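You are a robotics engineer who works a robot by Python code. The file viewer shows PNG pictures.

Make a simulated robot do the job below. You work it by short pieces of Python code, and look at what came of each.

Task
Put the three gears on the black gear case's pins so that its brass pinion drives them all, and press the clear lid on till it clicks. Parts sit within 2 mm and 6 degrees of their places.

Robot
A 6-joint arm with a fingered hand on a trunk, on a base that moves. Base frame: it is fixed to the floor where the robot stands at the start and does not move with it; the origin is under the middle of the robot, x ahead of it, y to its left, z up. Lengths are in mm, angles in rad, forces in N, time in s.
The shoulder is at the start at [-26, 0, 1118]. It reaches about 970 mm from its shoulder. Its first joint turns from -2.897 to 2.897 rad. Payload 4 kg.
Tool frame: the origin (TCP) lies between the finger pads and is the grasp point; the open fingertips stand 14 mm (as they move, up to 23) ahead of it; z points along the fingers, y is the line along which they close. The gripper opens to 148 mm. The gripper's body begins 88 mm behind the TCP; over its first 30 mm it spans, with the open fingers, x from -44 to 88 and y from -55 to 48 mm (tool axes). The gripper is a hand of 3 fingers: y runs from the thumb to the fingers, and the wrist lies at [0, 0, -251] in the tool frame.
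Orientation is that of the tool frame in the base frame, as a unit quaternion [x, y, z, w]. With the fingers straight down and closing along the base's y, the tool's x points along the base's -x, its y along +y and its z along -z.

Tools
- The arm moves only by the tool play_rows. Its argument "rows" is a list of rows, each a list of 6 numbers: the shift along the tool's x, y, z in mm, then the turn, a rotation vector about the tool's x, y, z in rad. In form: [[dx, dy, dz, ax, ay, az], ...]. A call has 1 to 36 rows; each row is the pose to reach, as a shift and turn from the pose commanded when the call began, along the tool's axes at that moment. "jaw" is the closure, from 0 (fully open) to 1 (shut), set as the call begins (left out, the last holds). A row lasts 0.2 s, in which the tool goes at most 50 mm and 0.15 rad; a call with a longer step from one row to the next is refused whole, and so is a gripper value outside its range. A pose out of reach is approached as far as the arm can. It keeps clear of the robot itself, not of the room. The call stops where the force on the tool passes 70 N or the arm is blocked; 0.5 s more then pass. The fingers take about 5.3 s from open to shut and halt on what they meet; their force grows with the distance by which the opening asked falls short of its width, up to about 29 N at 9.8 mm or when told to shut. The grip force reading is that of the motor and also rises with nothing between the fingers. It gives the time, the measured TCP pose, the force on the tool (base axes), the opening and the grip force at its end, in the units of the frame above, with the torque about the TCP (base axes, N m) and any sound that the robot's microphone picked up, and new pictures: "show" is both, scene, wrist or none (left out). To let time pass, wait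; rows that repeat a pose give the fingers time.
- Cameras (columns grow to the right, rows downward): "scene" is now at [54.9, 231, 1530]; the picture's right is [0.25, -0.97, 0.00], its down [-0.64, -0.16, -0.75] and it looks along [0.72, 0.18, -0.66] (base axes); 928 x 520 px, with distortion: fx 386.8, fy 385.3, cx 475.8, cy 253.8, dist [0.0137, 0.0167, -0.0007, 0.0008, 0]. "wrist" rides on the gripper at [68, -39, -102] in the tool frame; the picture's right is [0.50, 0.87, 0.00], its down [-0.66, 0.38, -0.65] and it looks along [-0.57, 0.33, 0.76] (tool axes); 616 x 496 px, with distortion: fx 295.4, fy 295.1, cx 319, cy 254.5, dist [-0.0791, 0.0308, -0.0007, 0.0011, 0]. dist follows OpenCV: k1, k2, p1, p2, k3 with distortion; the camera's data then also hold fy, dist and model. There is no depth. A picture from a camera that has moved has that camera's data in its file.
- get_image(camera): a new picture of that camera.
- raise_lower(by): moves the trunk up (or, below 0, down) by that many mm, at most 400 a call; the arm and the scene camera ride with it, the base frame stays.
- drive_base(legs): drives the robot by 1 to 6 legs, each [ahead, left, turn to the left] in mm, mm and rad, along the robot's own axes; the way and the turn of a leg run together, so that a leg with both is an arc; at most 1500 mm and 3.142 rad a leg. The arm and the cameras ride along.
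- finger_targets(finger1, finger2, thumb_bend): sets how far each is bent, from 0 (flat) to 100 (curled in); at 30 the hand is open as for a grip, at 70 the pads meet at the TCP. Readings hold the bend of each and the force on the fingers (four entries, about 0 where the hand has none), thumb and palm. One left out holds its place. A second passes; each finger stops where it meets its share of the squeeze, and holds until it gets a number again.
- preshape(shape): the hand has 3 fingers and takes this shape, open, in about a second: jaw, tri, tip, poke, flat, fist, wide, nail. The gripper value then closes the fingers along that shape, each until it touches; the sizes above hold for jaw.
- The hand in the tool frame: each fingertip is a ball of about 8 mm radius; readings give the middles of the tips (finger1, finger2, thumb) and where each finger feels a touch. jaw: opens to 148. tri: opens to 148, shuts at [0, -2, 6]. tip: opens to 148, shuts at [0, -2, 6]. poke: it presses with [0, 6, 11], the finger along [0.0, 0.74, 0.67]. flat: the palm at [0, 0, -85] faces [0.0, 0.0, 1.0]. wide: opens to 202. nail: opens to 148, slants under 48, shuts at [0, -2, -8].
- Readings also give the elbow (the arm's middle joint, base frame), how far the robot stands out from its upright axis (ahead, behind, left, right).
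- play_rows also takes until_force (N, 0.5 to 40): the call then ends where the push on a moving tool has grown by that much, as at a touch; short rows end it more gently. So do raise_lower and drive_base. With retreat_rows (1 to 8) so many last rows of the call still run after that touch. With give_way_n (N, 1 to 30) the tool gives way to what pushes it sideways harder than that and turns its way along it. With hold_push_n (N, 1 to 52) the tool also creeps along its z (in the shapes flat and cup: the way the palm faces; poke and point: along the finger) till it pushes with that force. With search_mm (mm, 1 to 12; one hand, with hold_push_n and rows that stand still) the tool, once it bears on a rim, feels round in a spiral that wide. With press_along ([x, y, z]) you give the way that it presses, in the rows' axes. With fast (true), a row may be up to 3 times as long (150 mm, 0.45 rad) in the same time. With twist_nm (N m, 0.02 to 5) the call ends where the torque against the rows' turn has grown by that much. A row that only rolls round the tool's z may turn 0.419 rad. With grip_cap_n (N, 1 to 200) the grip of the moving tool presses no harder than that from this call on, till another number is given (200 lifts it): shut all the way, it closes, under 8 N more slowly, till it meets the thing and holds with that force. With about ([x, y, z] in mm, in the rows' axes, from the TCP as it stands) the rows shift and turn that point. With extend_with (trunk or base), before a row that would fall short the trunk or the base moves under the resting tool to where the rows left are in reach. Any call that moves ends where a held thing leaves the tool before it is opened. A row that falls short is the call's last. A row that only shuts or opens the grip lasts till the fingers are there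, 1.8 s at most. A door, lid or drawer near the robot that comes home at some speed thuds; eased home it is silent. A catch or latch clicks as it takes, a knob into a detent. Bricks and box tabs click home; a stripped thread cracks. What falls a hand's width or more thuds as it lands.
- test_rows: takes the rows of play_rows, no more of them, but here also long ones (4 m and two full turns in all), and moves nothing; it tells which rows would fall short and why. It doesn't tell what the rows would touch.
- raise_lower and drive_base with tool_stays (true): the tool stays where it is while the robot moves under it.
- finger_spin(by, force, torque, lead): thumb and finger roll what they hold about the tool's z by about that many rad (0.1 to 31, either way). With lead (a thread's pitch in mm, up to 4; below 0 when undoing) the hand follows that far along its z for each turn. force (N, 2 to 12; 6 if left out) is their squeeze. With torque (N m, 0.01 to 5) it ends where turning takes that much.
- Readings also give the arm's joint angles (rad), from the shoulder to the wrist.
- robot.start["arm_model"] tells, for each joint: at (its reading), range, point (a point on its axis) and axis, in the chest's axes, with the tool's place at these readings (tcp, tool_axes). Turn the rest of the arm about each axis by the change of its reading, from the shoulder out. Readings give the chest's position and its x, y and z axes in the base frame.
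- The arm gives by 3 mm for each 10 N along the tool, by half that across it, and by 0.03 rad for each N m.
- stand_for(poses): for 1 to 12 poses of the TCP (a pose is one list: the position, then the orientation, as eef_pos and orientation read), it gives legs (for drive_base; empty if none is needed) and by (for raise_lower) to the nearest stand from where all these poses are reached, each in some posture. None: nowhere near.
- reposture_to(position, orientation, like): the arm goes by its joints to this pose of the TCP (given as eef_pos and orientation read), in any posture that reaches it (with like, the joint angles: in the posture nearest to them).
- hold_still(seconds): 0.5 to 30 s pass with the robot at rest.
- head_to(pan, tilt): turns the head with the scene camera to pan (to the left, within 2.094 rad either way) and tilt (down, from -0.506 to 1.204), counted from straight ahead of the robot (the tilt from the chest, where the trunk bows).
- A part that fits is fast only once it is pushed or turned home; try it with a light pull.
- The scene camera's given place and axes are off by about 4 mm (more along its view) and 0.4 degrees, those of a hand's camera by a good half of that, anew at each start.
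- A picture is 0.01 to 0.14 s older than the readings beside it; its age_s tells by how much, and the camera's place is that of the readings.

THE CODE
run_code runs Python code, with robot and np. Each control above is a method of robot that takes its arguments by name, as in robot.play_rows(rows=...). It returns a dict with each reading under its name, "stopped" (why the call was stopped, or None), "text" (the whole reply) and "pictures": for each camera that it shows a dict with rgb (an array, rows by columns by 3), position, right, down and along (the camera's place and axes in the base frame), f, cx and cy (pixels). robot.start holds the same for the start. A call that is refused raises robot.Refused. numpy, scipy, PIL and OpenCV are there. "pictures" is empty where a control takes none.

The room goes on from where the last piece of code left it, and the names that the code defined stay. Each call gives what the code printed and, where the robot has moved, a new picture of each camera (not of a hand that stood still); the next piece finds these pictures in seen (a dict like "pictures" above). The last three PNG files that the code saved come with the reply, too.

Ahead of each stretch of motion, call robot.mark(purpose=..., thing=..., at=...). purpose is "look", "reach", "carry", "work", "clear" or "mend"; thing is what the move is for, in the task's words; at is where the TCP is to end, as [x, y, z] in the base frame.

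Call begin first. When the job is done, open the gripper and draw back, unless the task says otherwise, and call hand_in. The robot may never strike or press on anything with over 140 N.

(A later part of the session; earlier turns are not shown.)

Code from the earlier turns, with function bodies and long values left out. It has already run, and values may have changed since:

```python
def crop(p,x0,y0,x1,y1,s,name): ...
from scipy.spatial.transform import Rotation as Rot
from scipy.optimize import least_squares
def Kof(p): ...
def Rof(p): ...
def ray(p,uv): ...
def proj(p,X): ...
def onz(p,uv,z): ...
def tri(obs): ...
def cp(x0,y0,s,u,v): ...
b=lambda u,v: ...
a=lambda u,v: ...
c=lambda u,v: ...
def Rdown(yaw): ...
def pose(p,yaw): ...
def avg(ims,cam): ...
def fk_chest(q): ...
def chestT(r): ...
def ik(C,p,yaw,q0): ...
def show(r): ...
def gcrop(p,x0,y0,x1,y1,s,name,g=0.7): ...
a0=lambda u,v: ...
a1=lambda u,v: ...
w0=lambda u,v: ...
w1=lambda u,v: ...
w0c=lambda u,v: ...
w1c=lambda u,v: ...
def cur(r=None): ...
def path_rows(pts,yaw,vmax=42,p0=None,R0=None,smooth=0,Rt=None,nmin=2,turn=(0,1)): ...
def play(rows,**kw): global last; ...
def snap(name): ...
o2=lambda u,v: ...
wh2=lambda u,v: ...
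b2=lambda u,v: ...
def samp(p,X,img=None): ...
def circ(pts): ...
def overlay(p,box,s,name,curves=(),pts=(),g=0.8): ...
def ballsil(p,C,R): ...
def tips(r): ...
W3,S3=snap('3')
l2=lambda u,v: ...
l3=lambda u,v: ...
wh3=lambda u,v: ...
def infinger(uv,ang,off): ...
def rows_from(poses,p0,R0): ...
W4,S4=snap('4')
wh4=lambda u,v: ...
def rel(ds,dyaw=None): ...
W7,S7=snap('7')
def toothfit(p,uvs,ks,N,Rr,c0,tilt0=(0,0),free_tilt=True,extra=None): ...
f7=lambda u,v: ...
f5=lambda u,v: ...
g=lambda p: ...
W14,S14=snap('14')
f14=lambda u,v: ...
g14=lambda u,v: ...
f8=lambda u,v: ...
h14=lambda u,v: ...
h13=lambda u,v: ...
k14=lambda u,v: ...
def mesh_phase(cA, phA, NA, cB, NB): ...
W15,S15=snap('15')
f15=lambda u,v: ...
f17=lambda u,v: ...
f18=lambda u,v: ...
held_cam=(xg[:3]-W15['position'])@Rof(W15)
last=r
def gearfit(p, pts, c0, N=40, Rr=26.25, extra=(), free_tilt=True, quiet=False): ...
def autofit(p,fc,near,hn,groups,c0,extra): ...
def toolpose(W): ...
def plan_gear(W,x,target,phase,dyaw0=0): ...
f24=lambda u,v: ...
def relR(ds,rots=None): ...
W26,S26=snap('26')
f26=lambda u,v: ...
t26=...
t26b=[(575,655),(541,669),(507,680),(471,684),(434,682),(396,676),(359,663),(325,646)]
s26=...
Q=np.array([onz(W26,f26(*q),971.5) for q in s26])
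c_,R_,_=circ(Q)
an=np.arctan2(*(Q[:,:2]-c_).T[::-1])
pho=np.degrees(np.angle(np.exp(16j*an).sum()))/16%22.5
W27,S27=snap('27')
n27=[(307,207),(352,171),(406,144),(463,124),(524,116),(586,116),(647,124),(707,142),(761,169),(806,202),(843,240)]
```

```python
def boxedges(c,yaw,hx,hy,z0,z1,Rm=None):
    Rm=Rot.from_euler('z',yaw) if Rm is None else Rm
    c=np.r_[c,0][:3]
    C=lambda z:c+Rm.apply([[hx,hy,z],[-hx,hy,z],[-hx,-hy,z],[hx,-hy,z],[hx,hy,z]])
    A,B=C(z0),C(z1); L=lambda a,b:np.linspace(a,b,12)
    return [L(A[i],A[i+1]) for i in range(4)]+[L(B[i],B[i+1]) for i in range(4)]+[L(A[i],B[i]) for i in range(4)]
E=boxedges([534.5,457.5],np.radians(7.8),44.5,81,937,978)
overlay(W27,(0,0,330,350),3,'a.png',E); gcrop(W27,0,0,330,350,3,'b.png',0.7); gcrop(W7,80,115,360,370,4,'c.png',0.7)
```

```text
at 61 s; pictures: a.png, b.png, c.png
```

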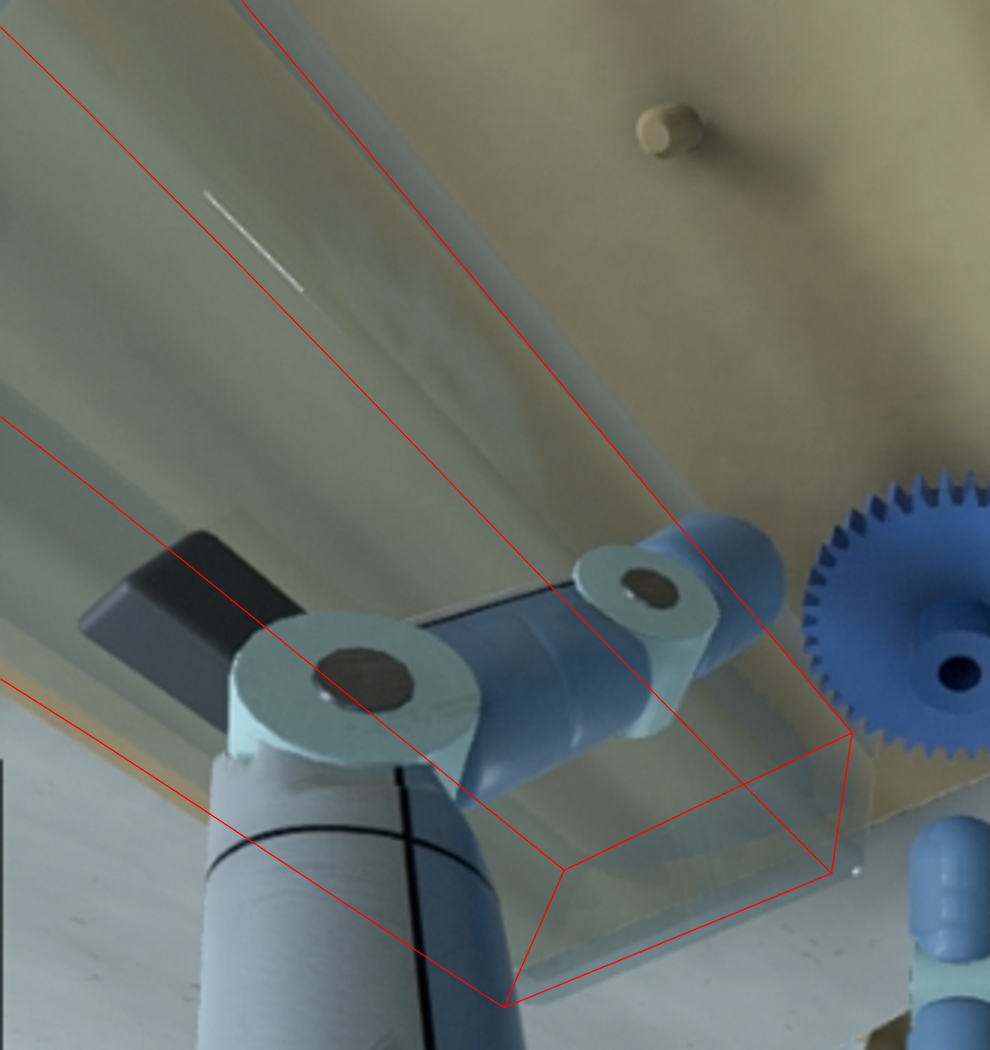

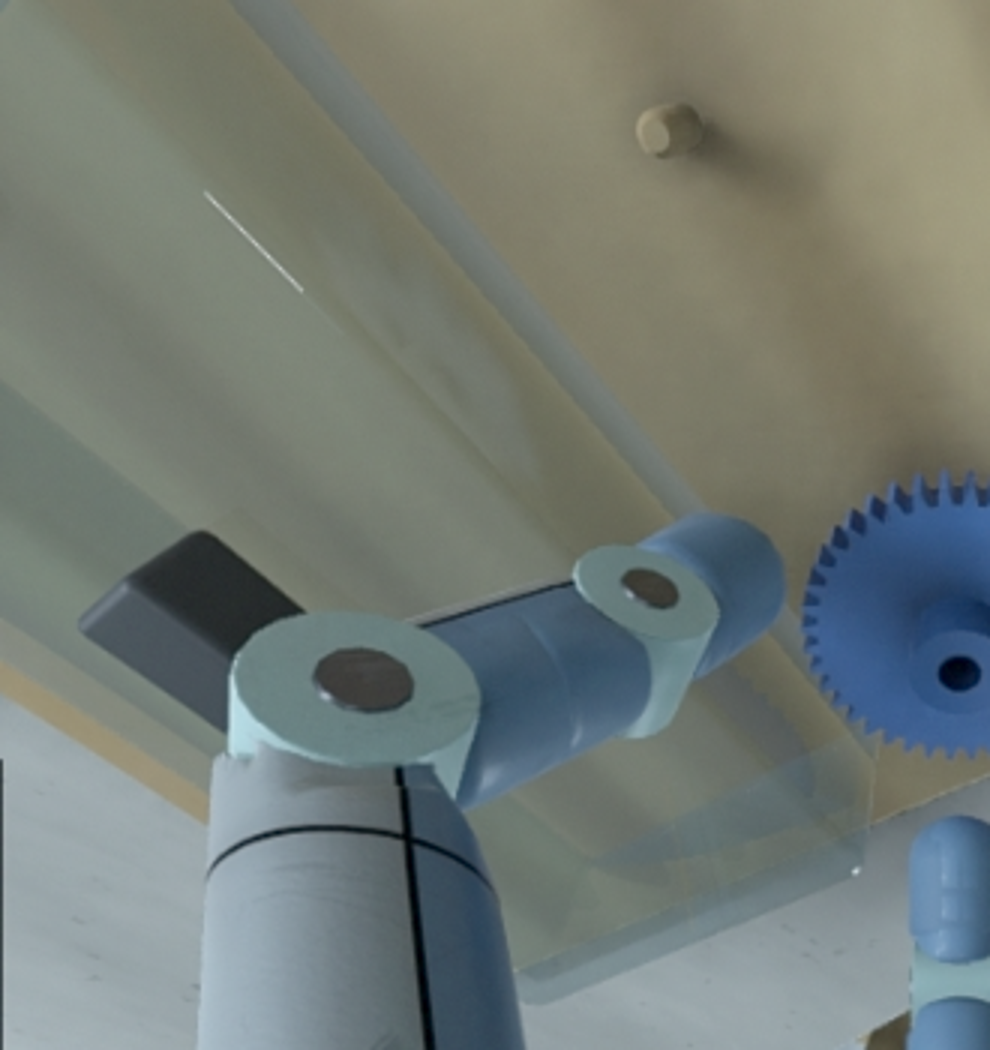

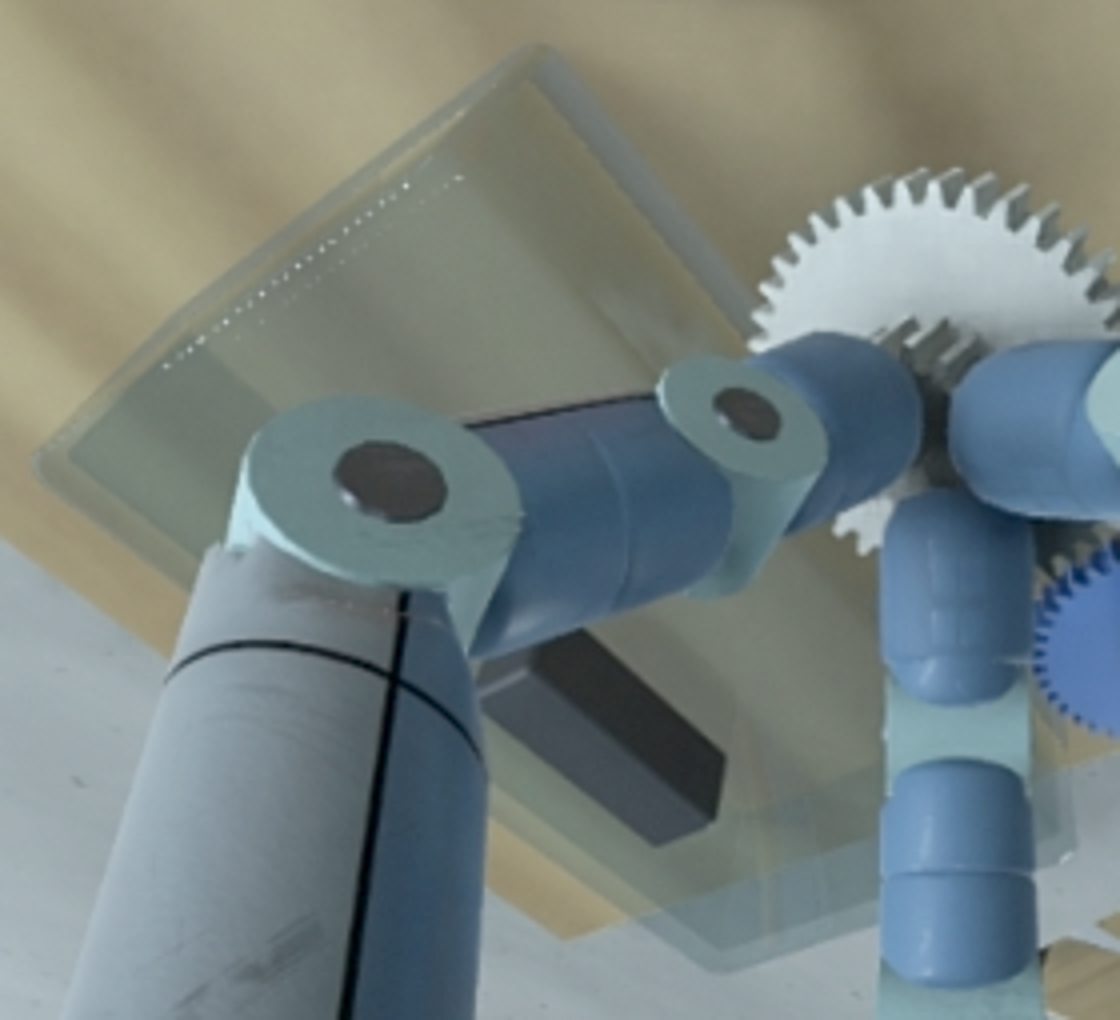

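```python
robot.mark(purpose='reach',thing='blue gear',at=[442.8,504,964.5])
r=play(rel([[-1.2,0.6,-z] for z in (4,8,12,16,19,20)],np.radians([-1,-2,-2,-2,-2,-2])),jaw=0.635,until_force=3)
W28,S28=snap('28'); gcrop(W28,220,150,420,310,6,'a.png',0.7)
```

```text
{'stopped': None, 'time': 62.4, 'eef_pos': [441.3, 504.4, 965.3], 'orientation': [-0.308, 0.951, -0.001, 0.0], 'ft_force': [0.2, 0.0, 0.1], 'moment': [0.0, -0.02, -0.02], 'finger_gap': 52.4, 'grasp_force': 0.0, 'bend': [56.0, 55.0, 56.0], 'finger forces': [0.1, 0.0, 0.0, 0.1, 0.0, 0.0], 'fingertips': [[29.9, 16.6, 5.7], [-30.5, 17.9, 5.4], [-0.9, -34.3, 5.8]]}
["joints allow a turn about the tool's z of: [4.189, -1.745]"]
cam [ 407.9  431.1 1067.9] [-0.913  0.408 -0.003] [0.307 0.692 0.653] [ 0.269  0.595 -0.757]
at 62 s; pictures: scene, wrist, a.png
```

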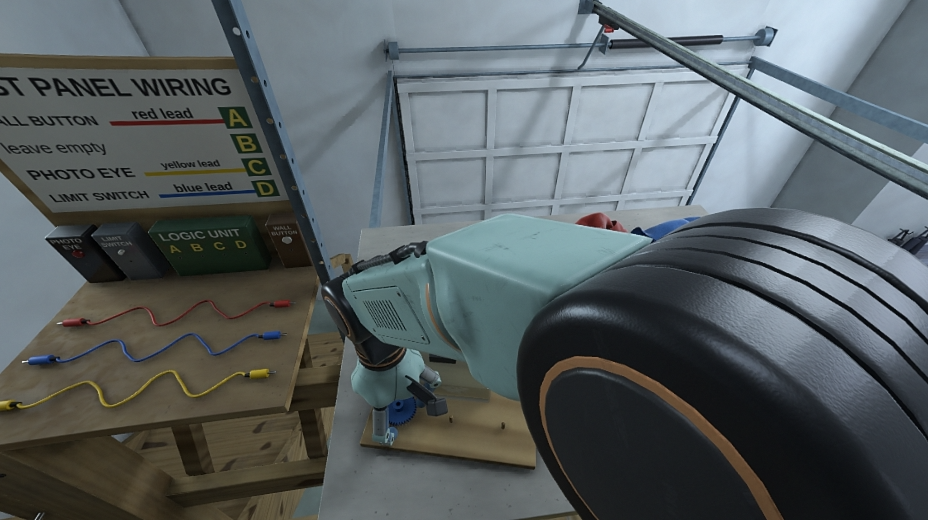

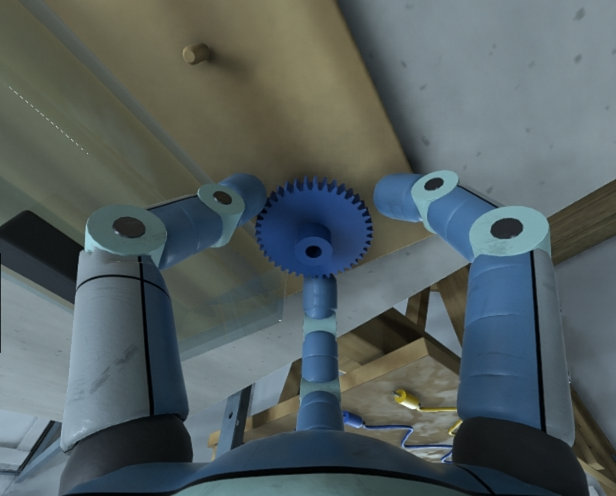

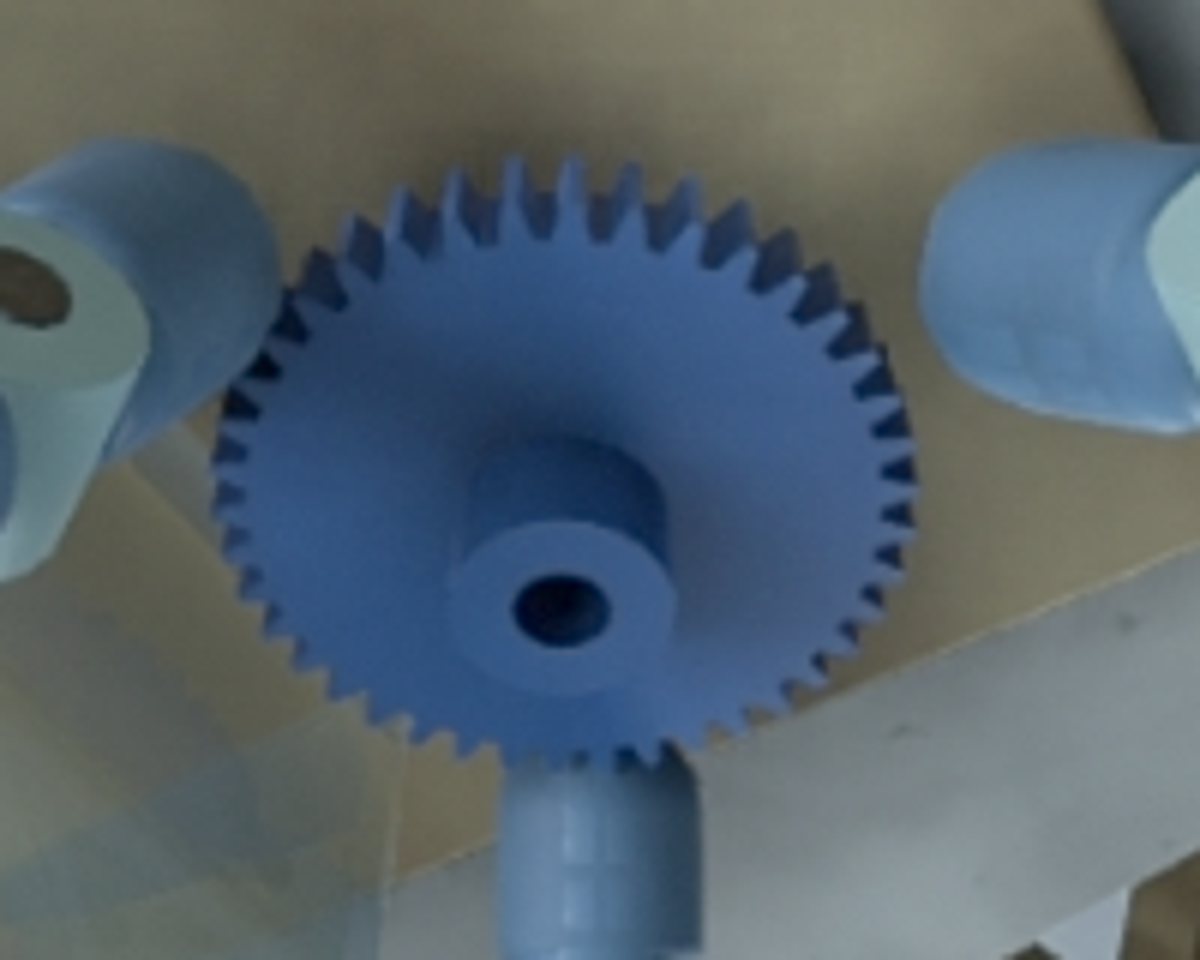

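```python
r=play(rel([[1.4,-0.6,-0.8]]*7),jaw=1.0,grip_cap_n=7.5)
W29,S29=snap('29'); gcrop(W29,220,150,420,310,6,'a.png',0.7)
```

```text
{'stopped': None, 'time': 63.9, 'eef_pos': [441.4, 504.2, 963.9], 'orientation': [-0.308, 0.951, -0.001, 0.001], 'ft_force': [0.0, -0.6, 0.5], 'moment': [-0.02, 0.0, 0.02], 'finger_gap': 42.5, 'grasp_force': 7.1, 'bend': [60.0, 57.0, 59.0], 'finger forces': [5.7, 8.0, 0.0, 0.1, 8.2, 0.0], 'fingertips': [[24.0, 14.5, 6.1], [-27.4, 16.7, 6.1], [0.4, -29.4, 5.8]]}
['mean force: [-0.2, 0.08, 0.21]', 'touch: [[18.2, 12.1, 6.5], [-22.7, 12.9, 6.2], [-0.6, -24.5, 5.5]]', "joints allow a turn about the tool's z of: [4.189, -1.745]"]
cam [ 409.7  429.9 1065.8] [-0.912  0.41  -0.002] [0.309 0.69  0.655] [ 0.27   0.597 -0.756]
at 64 s; pictures: scene, wrist, a.png
```

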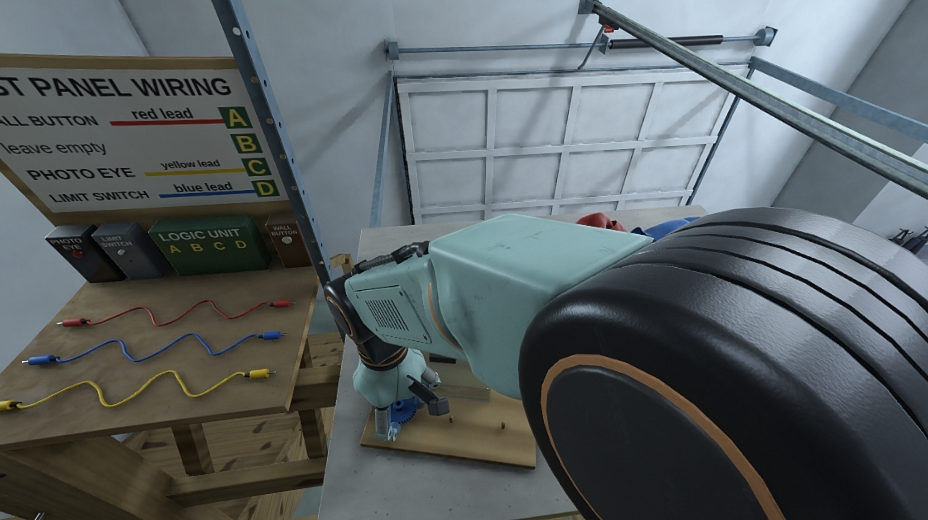

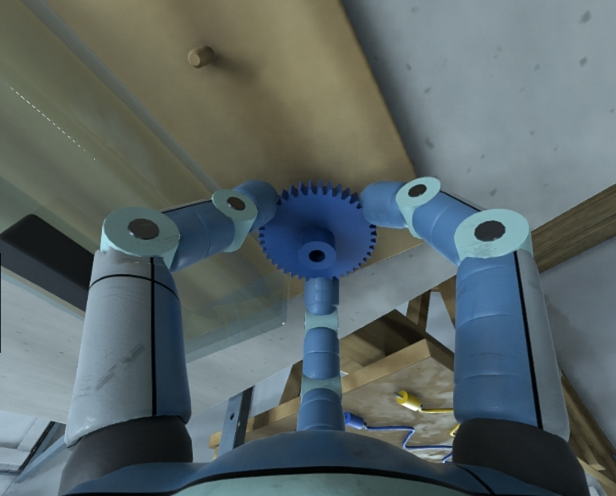

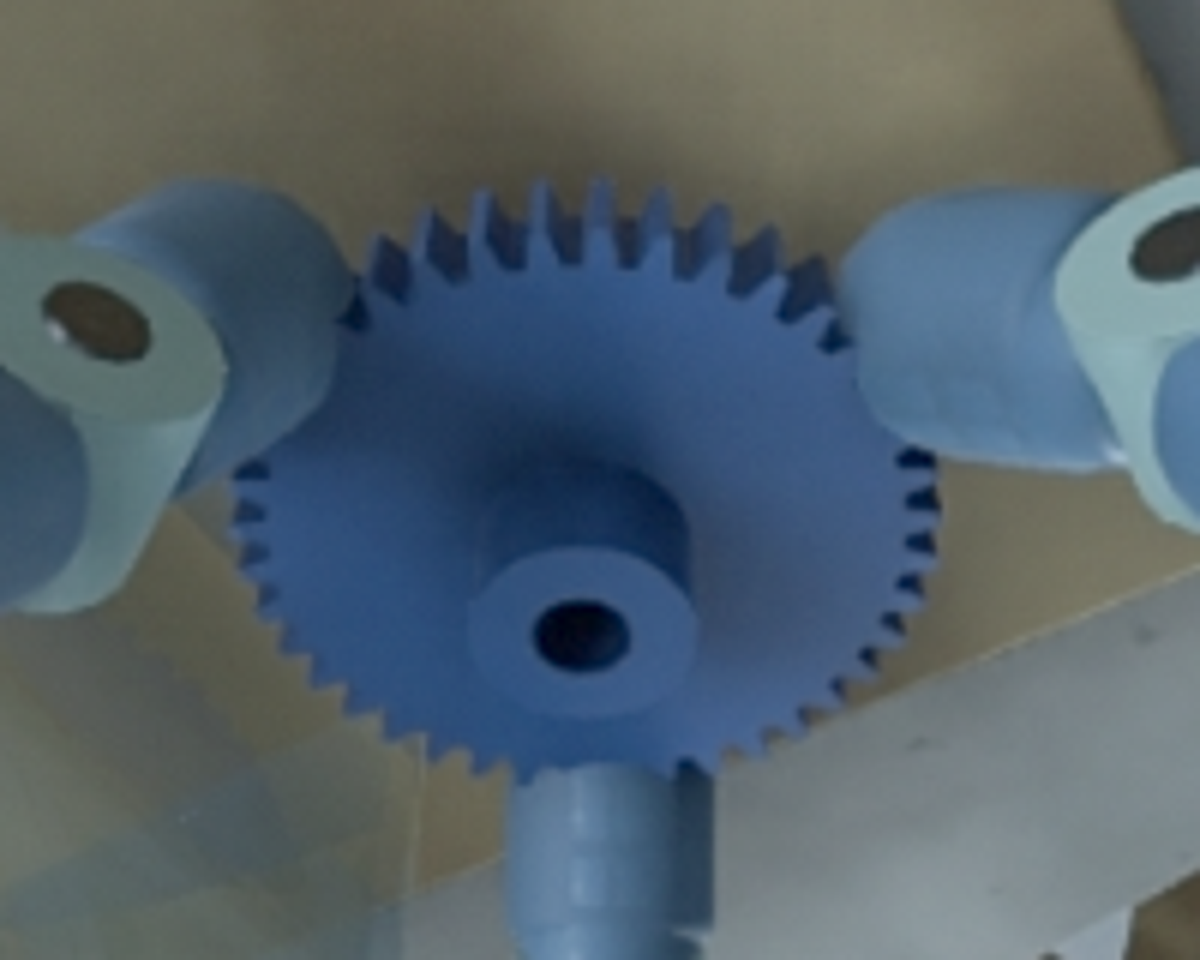

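```python
robot.mark(purpose='carry',thing='blue gear',at=[442,504,1015])
r=play(rel([[0,0,z] for z in (2,6,11,16,24,37,51)]))
W30,S30=snap('30'); gcrop(W30,220,150,420,310,6,'a.png',0.7)
```

```text
{'stopped': None, 'time': 65.7, 'eef_pos': [442.6, 504.2, 1014.6], 'orientation': [-0.308, 0.951, -0.001, 0.001], 'ft_force': [-0.2, -0.2, -0.1], 'moment': [0.0, -0.03, -0.01], 'finger_gap': 42.6, 'grasp_force': 7.3, 'bend': [60.0, 57.0, 59.0], 'finger forces': [5.5, 8.4, 0.1, 0.0, 8.5, 0.1], 'fingertips': [[22.6, 14.5, 5.7], [-28.7, 15.3, 6.7], [0.4, -29.4, 5.8]]}
['touch: [[17.9, 11.7, 5.0], [-23.5, 11.8, 5.8], [-1.0, -23.9, 6.0]]', "joints allow a turn about the tool's z of: [4.189, -1.745]"]
cam [ 408.5  429.5 1117.1] [-0.913  0.409 -0.002] [0.308 0.691 0.654] [ 0.269  0.596 -0.757]
at 66 s; pictures: scene, wrist, a.png
```

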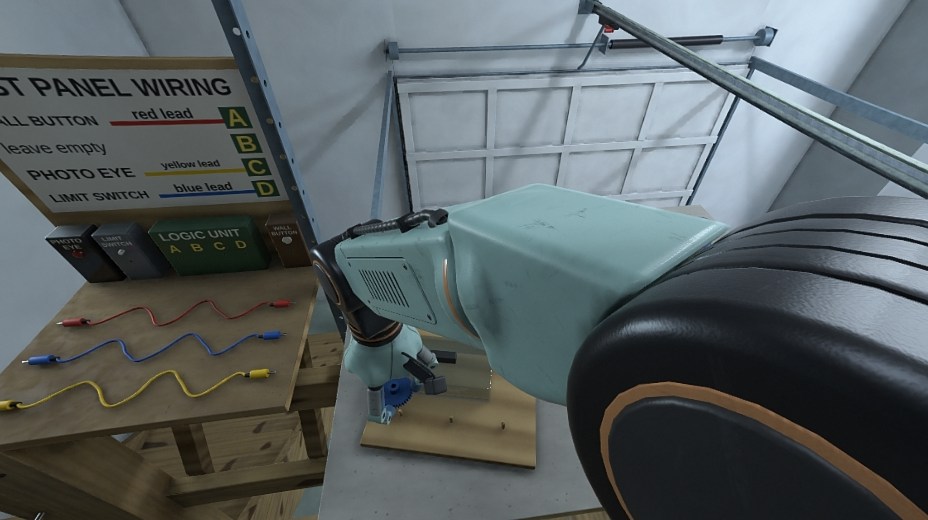

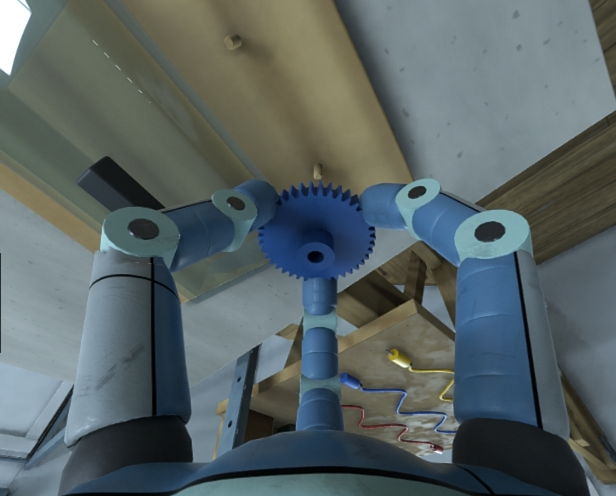

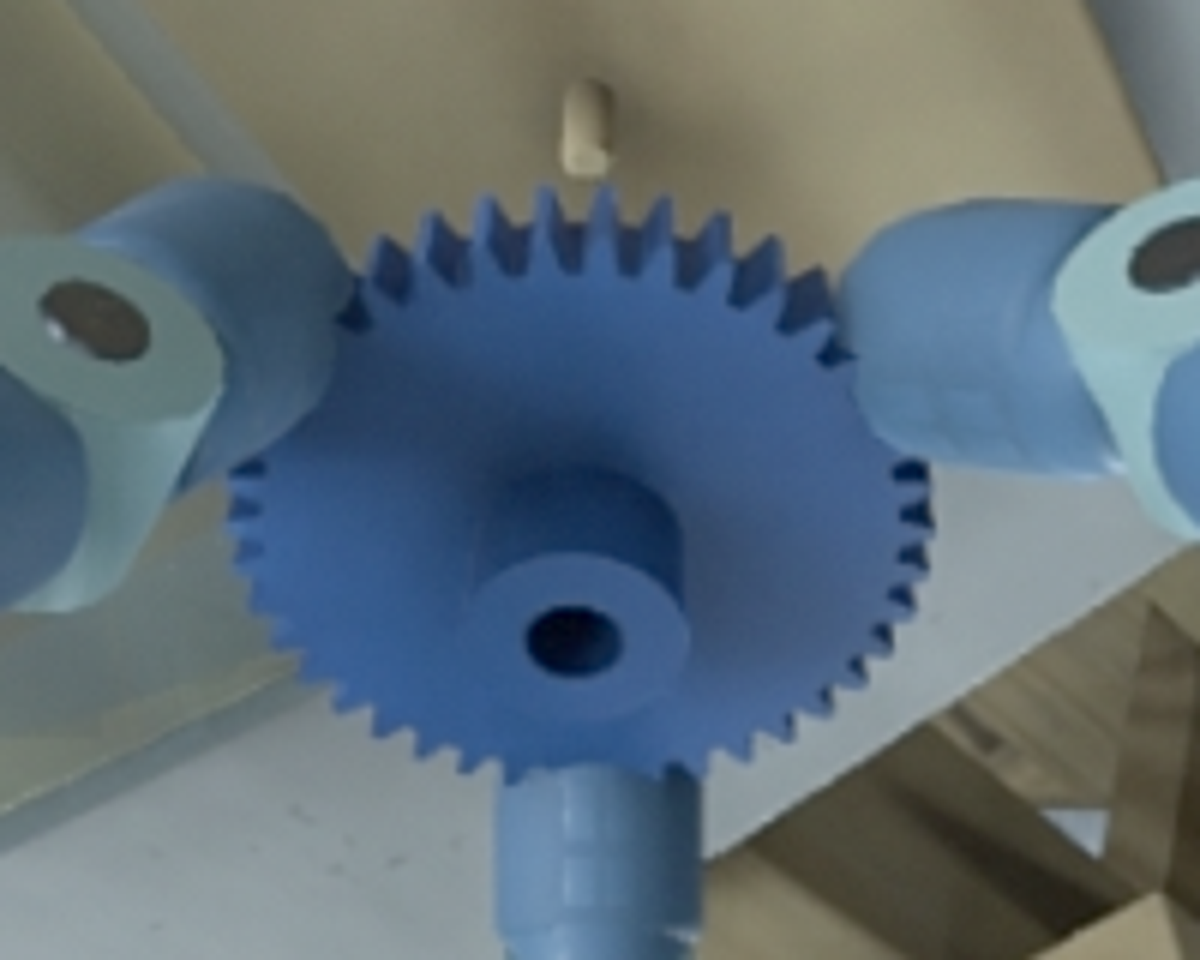

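```python
f30=lambda u,v:cp(220,150,6,u,v)
n30=[(380,235),(432,211),(487,195),(546,186),(606,186),(665,196),(723,212),(776,237),(821,268)]
g30=[[(934,537),(927,578),(914,617),(892,654),(864,686),(831,716),(792,741),(750,761)],[(509,783),(462,773),(417,757),(374,737),(334,712),(299,681),(271,647)]]
xbl,_=autofit(W30,f30,n30,-6.7,g30,[442,504,1012],[(f30(573,641),10.2,3)])
P2c=np.array([642.9,10.4]);P3=np.array([643.8,-24.3])
ph3=mesh_phase(P2c,pho,16,P3,40); print(ph3)
p,R,pt,Rt=plan_gear(W30,xbl,[*P3,976+23.5+7],ph3,dyaw0=-34)
assert np.hypot(*xbl[4:])<0.1
rows=path_rows([[452,450,1035],[pt[0]-10,pt[1]+25,1030],pt],0,vmax=42,smooth=30,p0=p,R0=R,Rt=Rt)
robot.mark(purpose='carry',thing='blue gear',at=pt.tolist())
r=play(rows)
W31,S31=snap('31'); gcrop(W31,220,150,420,310,6,'a.png',0.7); gcrop(W31,270,70,470,220,6,'b.png',0.7); gcrop(S31,670,320,790,420,8,'c.png',0.7)
```

```text
centre [ 443.289  503.218 1013.675] phase deg 7.8 tilt deg [-0.098  1.649] rms px 0.216
3.3615994494525907
turn deg -31.435609112638247 tcp [ 440.847  502.758 1015.052] -> [ 641.442  -23.401 1007.805]
{'stopped': None, 'time': 70.0, 'eef_pos': [641.1, -21.2, 1006.7], 'orientation': [-0.04, 0.999, -0.009, 0.01], 'ft_force': [-0.6, -0.9, 0.1], 'moment': [0.0, 0.03, -0.01], 'finger_gap': 42.4, 'grasp_force': 7.6, 'bend': [59.0, 57.0, 59.0], 'finger forces': [4.7, 8.5, 0.0, 0.0, 8.5, 0.0], 'fingertips': [[23.7, 14.0, 6.1], [-26.9, 16.0, 6.7], [0.4, -29.4, 5.8]]}
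['touch: [[18.5, 11.3, 5.4], [-23.3, 11.8, 6.3], [-0.9, -24.9, 6.1]]', "joints allow a turn about the tool's z of: [4.887, -1.047]"]
cam [ 574.3  -67.5 1107.2] [-0.567  0.823 -0.026] [0.607 0.439 0.662] [ 0.557  0.359 -0.749]
at 70 s; pictures: scene, wrist, a.png, b.png, c.png
```

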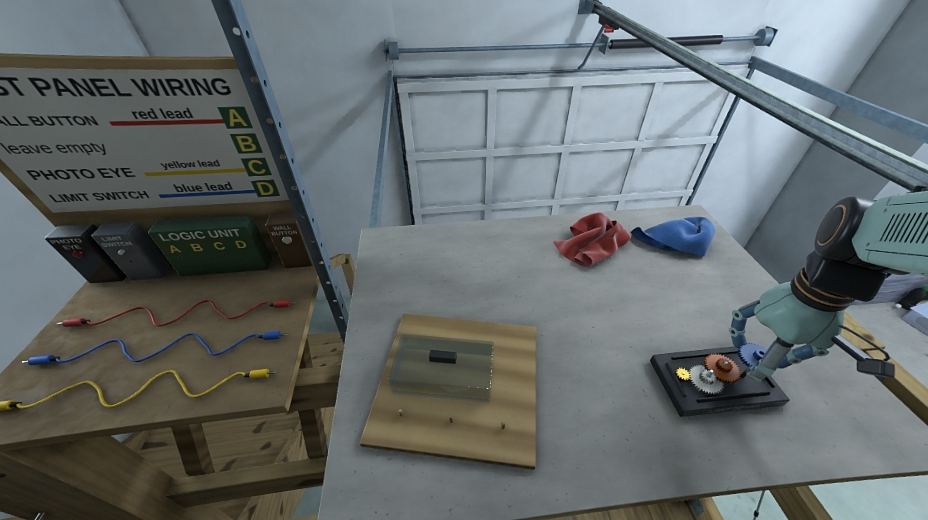

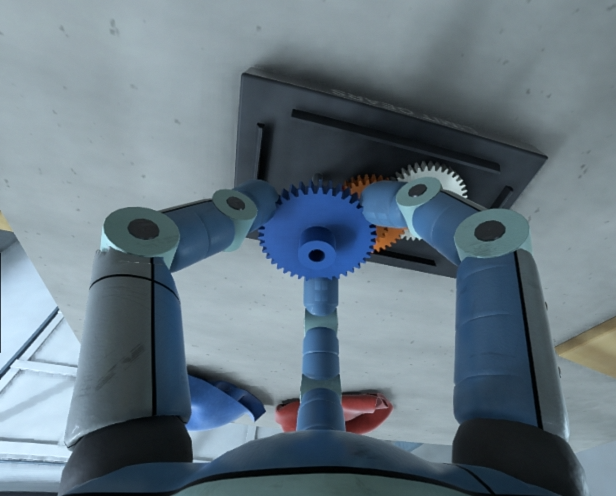

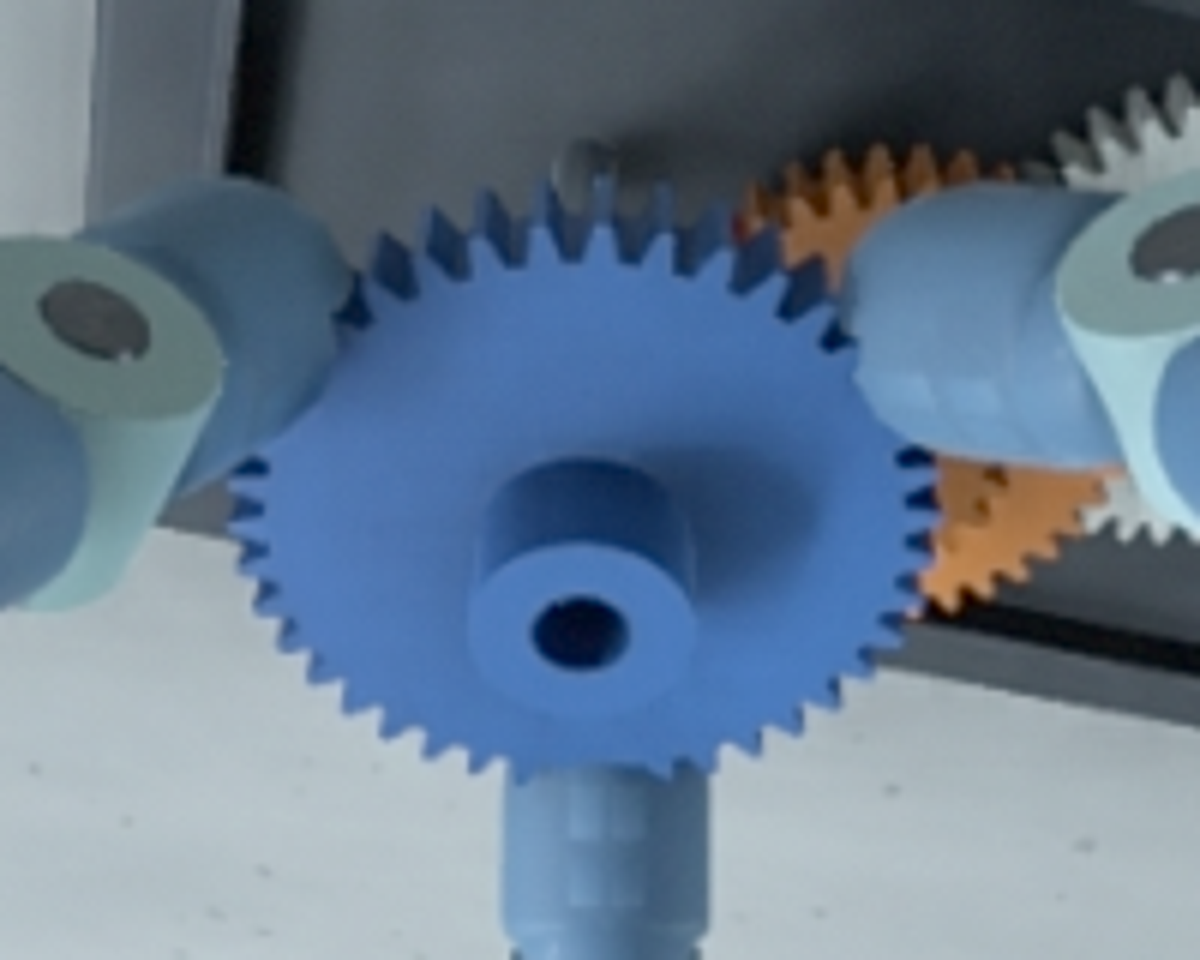

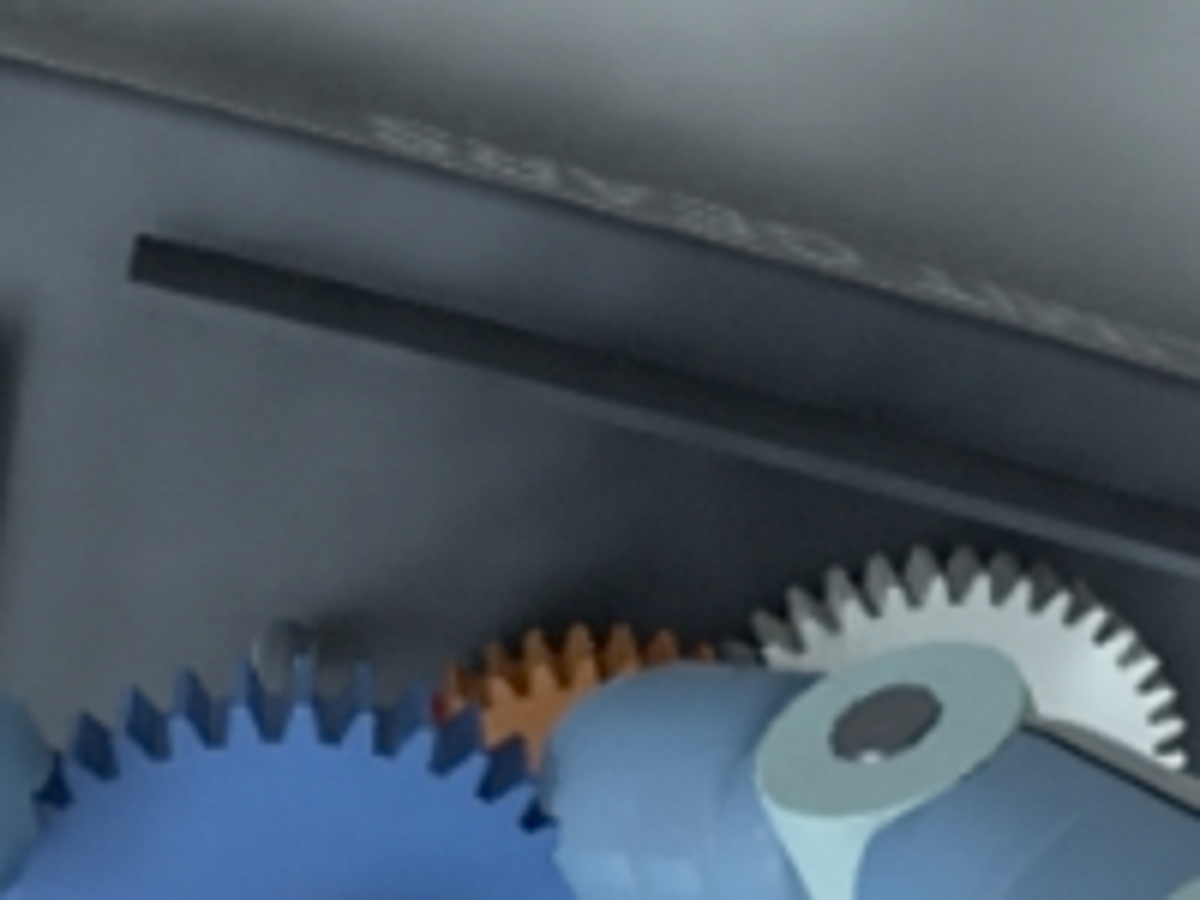

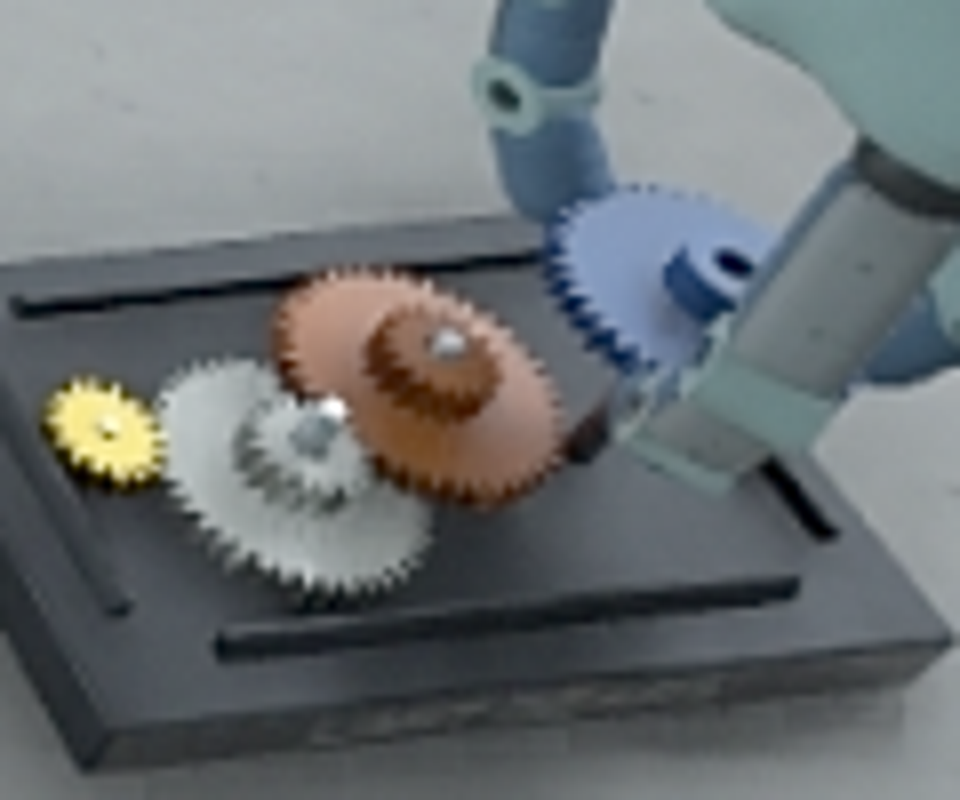

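```python
f31=lambda u,v:cp(270,70,6,u,v)
n31=[(364,283),(418,255),(476,236),(539,227),(603,226),(666,234),(726,252),(783,276),(831,309)]
g31=[[(936,479),(939,523),(932,566),(922,606),(900,644),(872,679),(839,709),(801,735),(758,757),(714,772),(667,780)],[(520,783),(472,774),(427,759),(383,739),(345,714),(309,686),(281,651),(255,612),(240,573),(230,529),(231,485)]]
xbl,_=autofit(W31,f30,n31,0,g31,[643,-24,1006],[(f30(580,632),10.2,3)])
ax=Rot.from_rotvec([xbl[4],xbl[5],0]).apply([0,0,1]); print('bottom',xbl[:3]-23.5*ax)
print('p3 foot',onz(W31,f30(585,168),945.5))
print('rib',onz(W31,f31(137,233),945),'ref',onz(W15,f15(331,476),945)+[1.1,-0.35,0])
print('cornerL',onz(W31,(548,157),945),onz(W14,(361.5,49.5),945),'cornerR',onz(W31,(241.5,72.5),945),onz(W14,(85,103),945))
Q=np.array([onz(W31,f31(*q),953.4) for q in [(766,649),(799,621),(840,601),(888,587),(934,578),(981,577),(1026,581),(1066,593),(1102,610),(1133,633),(1156,660),(1173,692),(1183,727)]]+[onz(W31,f30(*q),953.4) for q in [(1122,540),(1161,543)]]); s=least_squares(lambda c:np.linalg.norm(Q[:,:2]-c,axis=1)-26.25,[620,37]); print('white',s.x,s.fun.std())
Q=np.array([onz(W31,f30(*q),961.3) for q in [(795,199),(840,187),(884,181),(913,615),(951,612),(988,599),(1022,582),(1054,559),(1081,533),(1103,502)]]); s=least_squares(lambda c:np.linalg.norm(Q[:,:2]-c,axis=1)-26.25,[643,10]); print('orange',s.x,s.fun)
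```

```text
centre [ 644.398  -23.697 1004.376] phase deg 4.61 tilt deg [ 0.073 -0.974] rms px 0.308
bottom [644.798 -23.667 980.879]
p3 foot [644.744 -25.572 945.5  ]
rib [619.815 -58.115 945.   ] ref [620.34  -57.059 945.   ]
cornerL [556.546  74.434 945.   ] [556.424  75.798 945.   ] cornerR [619.594 -87.437 945.   ] [619.463 -84.455 945.   ]
white [619.759  34.908] 0.12662629725767455
orange [643.733   9.835] [ 0.237  0.211  0.24  -0.322  0.461  0.446  0.394  0.161 -0.089 -0.511]
at 70 s; pictures: none, as the robot has not moved
```

```python
robot.mark(purpose='carry',thing='blue gear',at=[641,-23,971.5])
r=play(relR([[-0.3,-1.9,-z] for z in (1,3,5,7,9,11,14,18,22,25,27,29,31,33,35,37,39)],np.radians([0,0.7,-1.2])),until_force=3.0)
W32,S32=snap('32'); gcrop(W32,220,150,460,330,5,'a.png',0.7); gcrop(S32,670,320,790,420,8,'c.png',0.7)
```

```text
{'stopped': "stopped in row 17: the force on the tool changed by as much as was asked; the commanded pose now lies on the row's line, as far along as the tool got", 'time': 73.9, 'eef_pos': [642.7, -22.8, 971.2], 'orientation': [-0.03, 0.999, -0.01, 0.007], 'ft_force': [0.6, -0.7, 0.5], 'moment': [0.0, -0.02, 0.0], 'finger_gap': 42.6, 'grasp_force': 8.2, 'bend': [60.0, 57.0, 59.0], 'finger forces': [5.0, 9.0, 0.0, 0.0, 9.0, 0.0], 'fingertips': [[23.8, 13.6, 4.4], [-26.9, 16.0, 6.7], [0.4, -29.4, 5.8]]}
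['touch: [[18.5, 11.8, 5.0], [-24.1, 11.7, 5.2], [-1.2, -24.3, 5.8]]', "joints allow a turn about the tool's z of: [4.887, -1.047]", "stopped in row 17: the force on the tool changed by as much as was asked; the commanded pose now lies on the row's line, as far along as the tool got"]
cam [ 574.8  -66.4 1072.6] [-0.549  0.835 -0.023] [0.622 0.427 0.656] [ 0.558  0.346 -0.755]
at 74 s; pictures: scene, wrist, a.png, c.png
```

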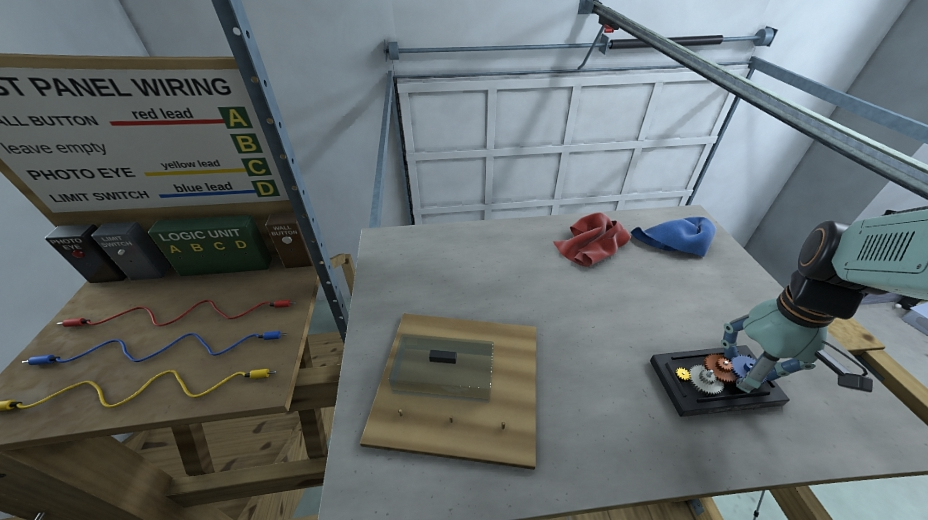

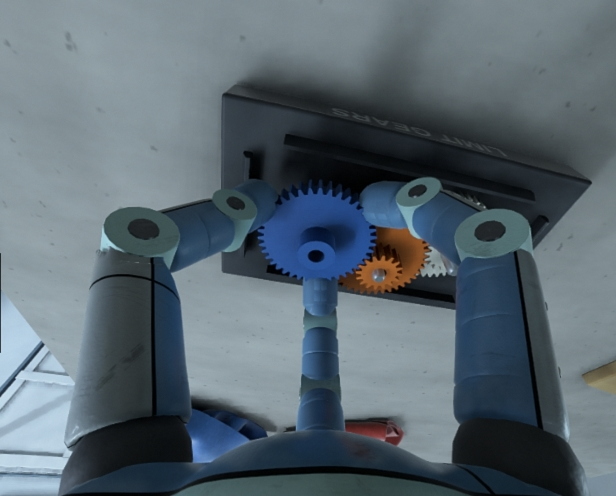

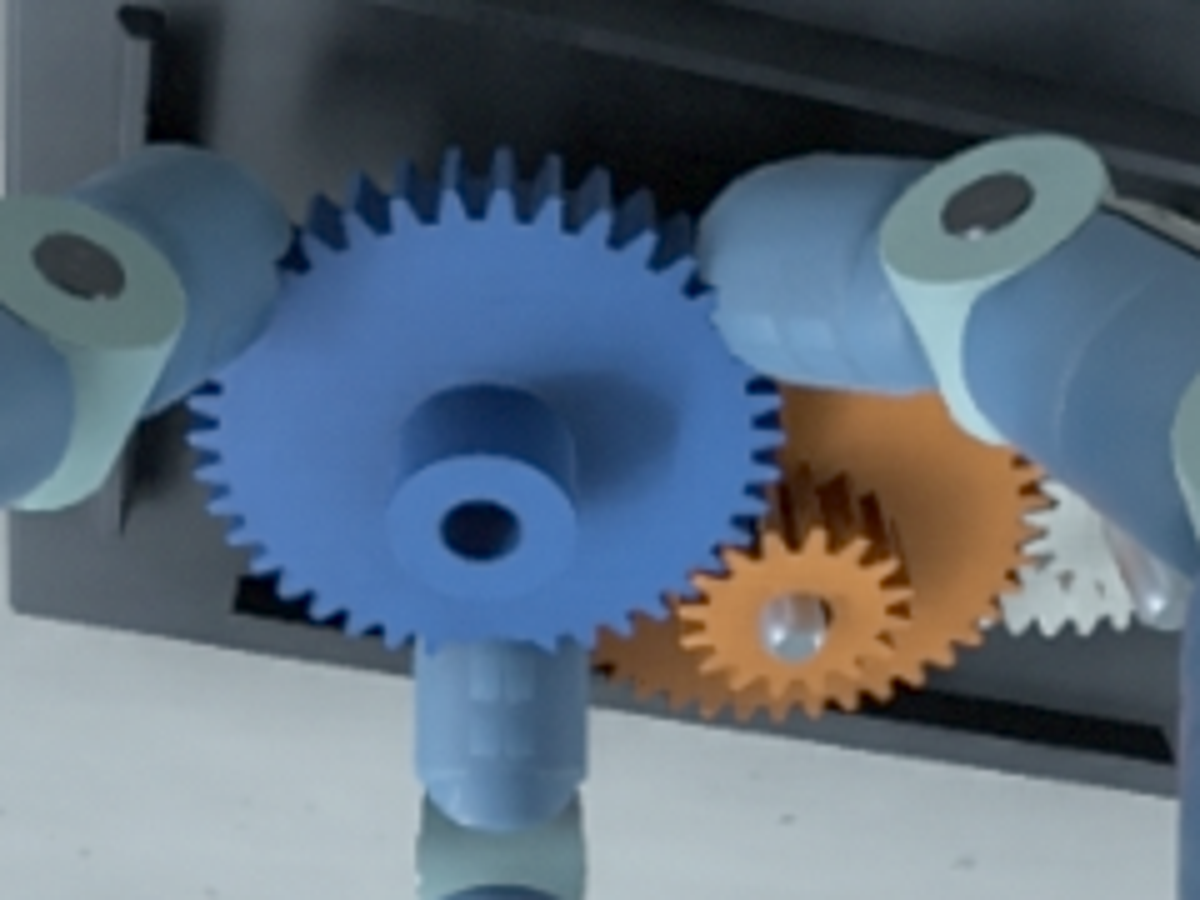

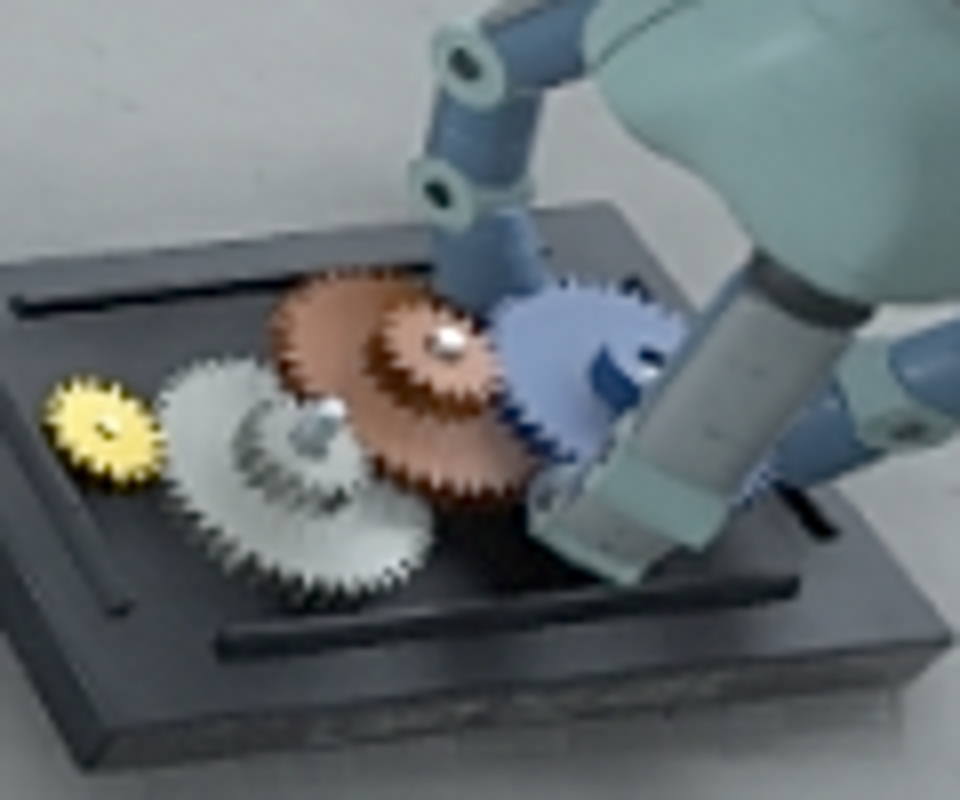

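```python
robot.mark(purpose='clear',thing='blue gear',at=[636,0,1050])
r=play([[0]*6]*2,jaw=0.59)
r=play(path_rows([[642.5,-22.8,1010],[636,0,1050]],0.03,vmax=22,smooth=20,turn=(0.3,1)))
W33,S33=snap('33'); gcrop(W33,200,30,480,240,4,'a.png',0.6); gcrop(S33,640,325,800,425,7,'c.png',0.7)
```

```text
{'stopped': None, 'time': 75.2, 'eef_pos': [641.4, -24.1, 971.6], 'orientation': [-0.029, 1.0, -0.009, 0.007], 'ft_force': [-0.6, -1.2, -0.3], 'moment': [0.01, -0.02, 0.0], 'finger_gap': 60.0, 'grasp_force': 0.0, 'bend': [54.0, 53.0, 54.0], 'finger forces': [0.0, 0.1, 0.0, 0.0, 0.0, 0.0], 'fingertips': [[33.0, 19.6, 6.1], [-33.2, 19.2, 5.7], [0.0, -38.6, 7.5]]}
['mean force: [-0.12, 0.16, 0.37]', "joints allow a turn about the tool's z of: [4.887, -1.047]"]
{'stopped': None, 'time': 76.9, 'eef_pos': [636.0, -0.3, 1051.4], 'orientation': [-0.015, 1.0, 0.001, -0.001], 'ft_force': [0.4, 0.0, 0.0], 'moment': [0.0, 0.0, -0.02], 'finger_gap': 59.7, 'grasp_force': 0.0, 'bend': [54.0, 54.0, 54.0], 'finger forces': [0.1, 0.0, 0.0, 0.0, 0.1, 0.0], 'fingertips': [[33.0, 19.6, 6.1], [-33.2, 19.2, 5.7], [0.0, -38.6, 7.5]]}
["joints allow a turn about the tool's z of: [4.712, -1.047]"]
cam [ 568.5  -43.2 1151. ] [-0.525  0.851  0.003] [0.646 0.396 0.652] [ 0.554  0.344 -0.758]
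at 77 s; pictures: scene, wrist, a.png, c.png
```

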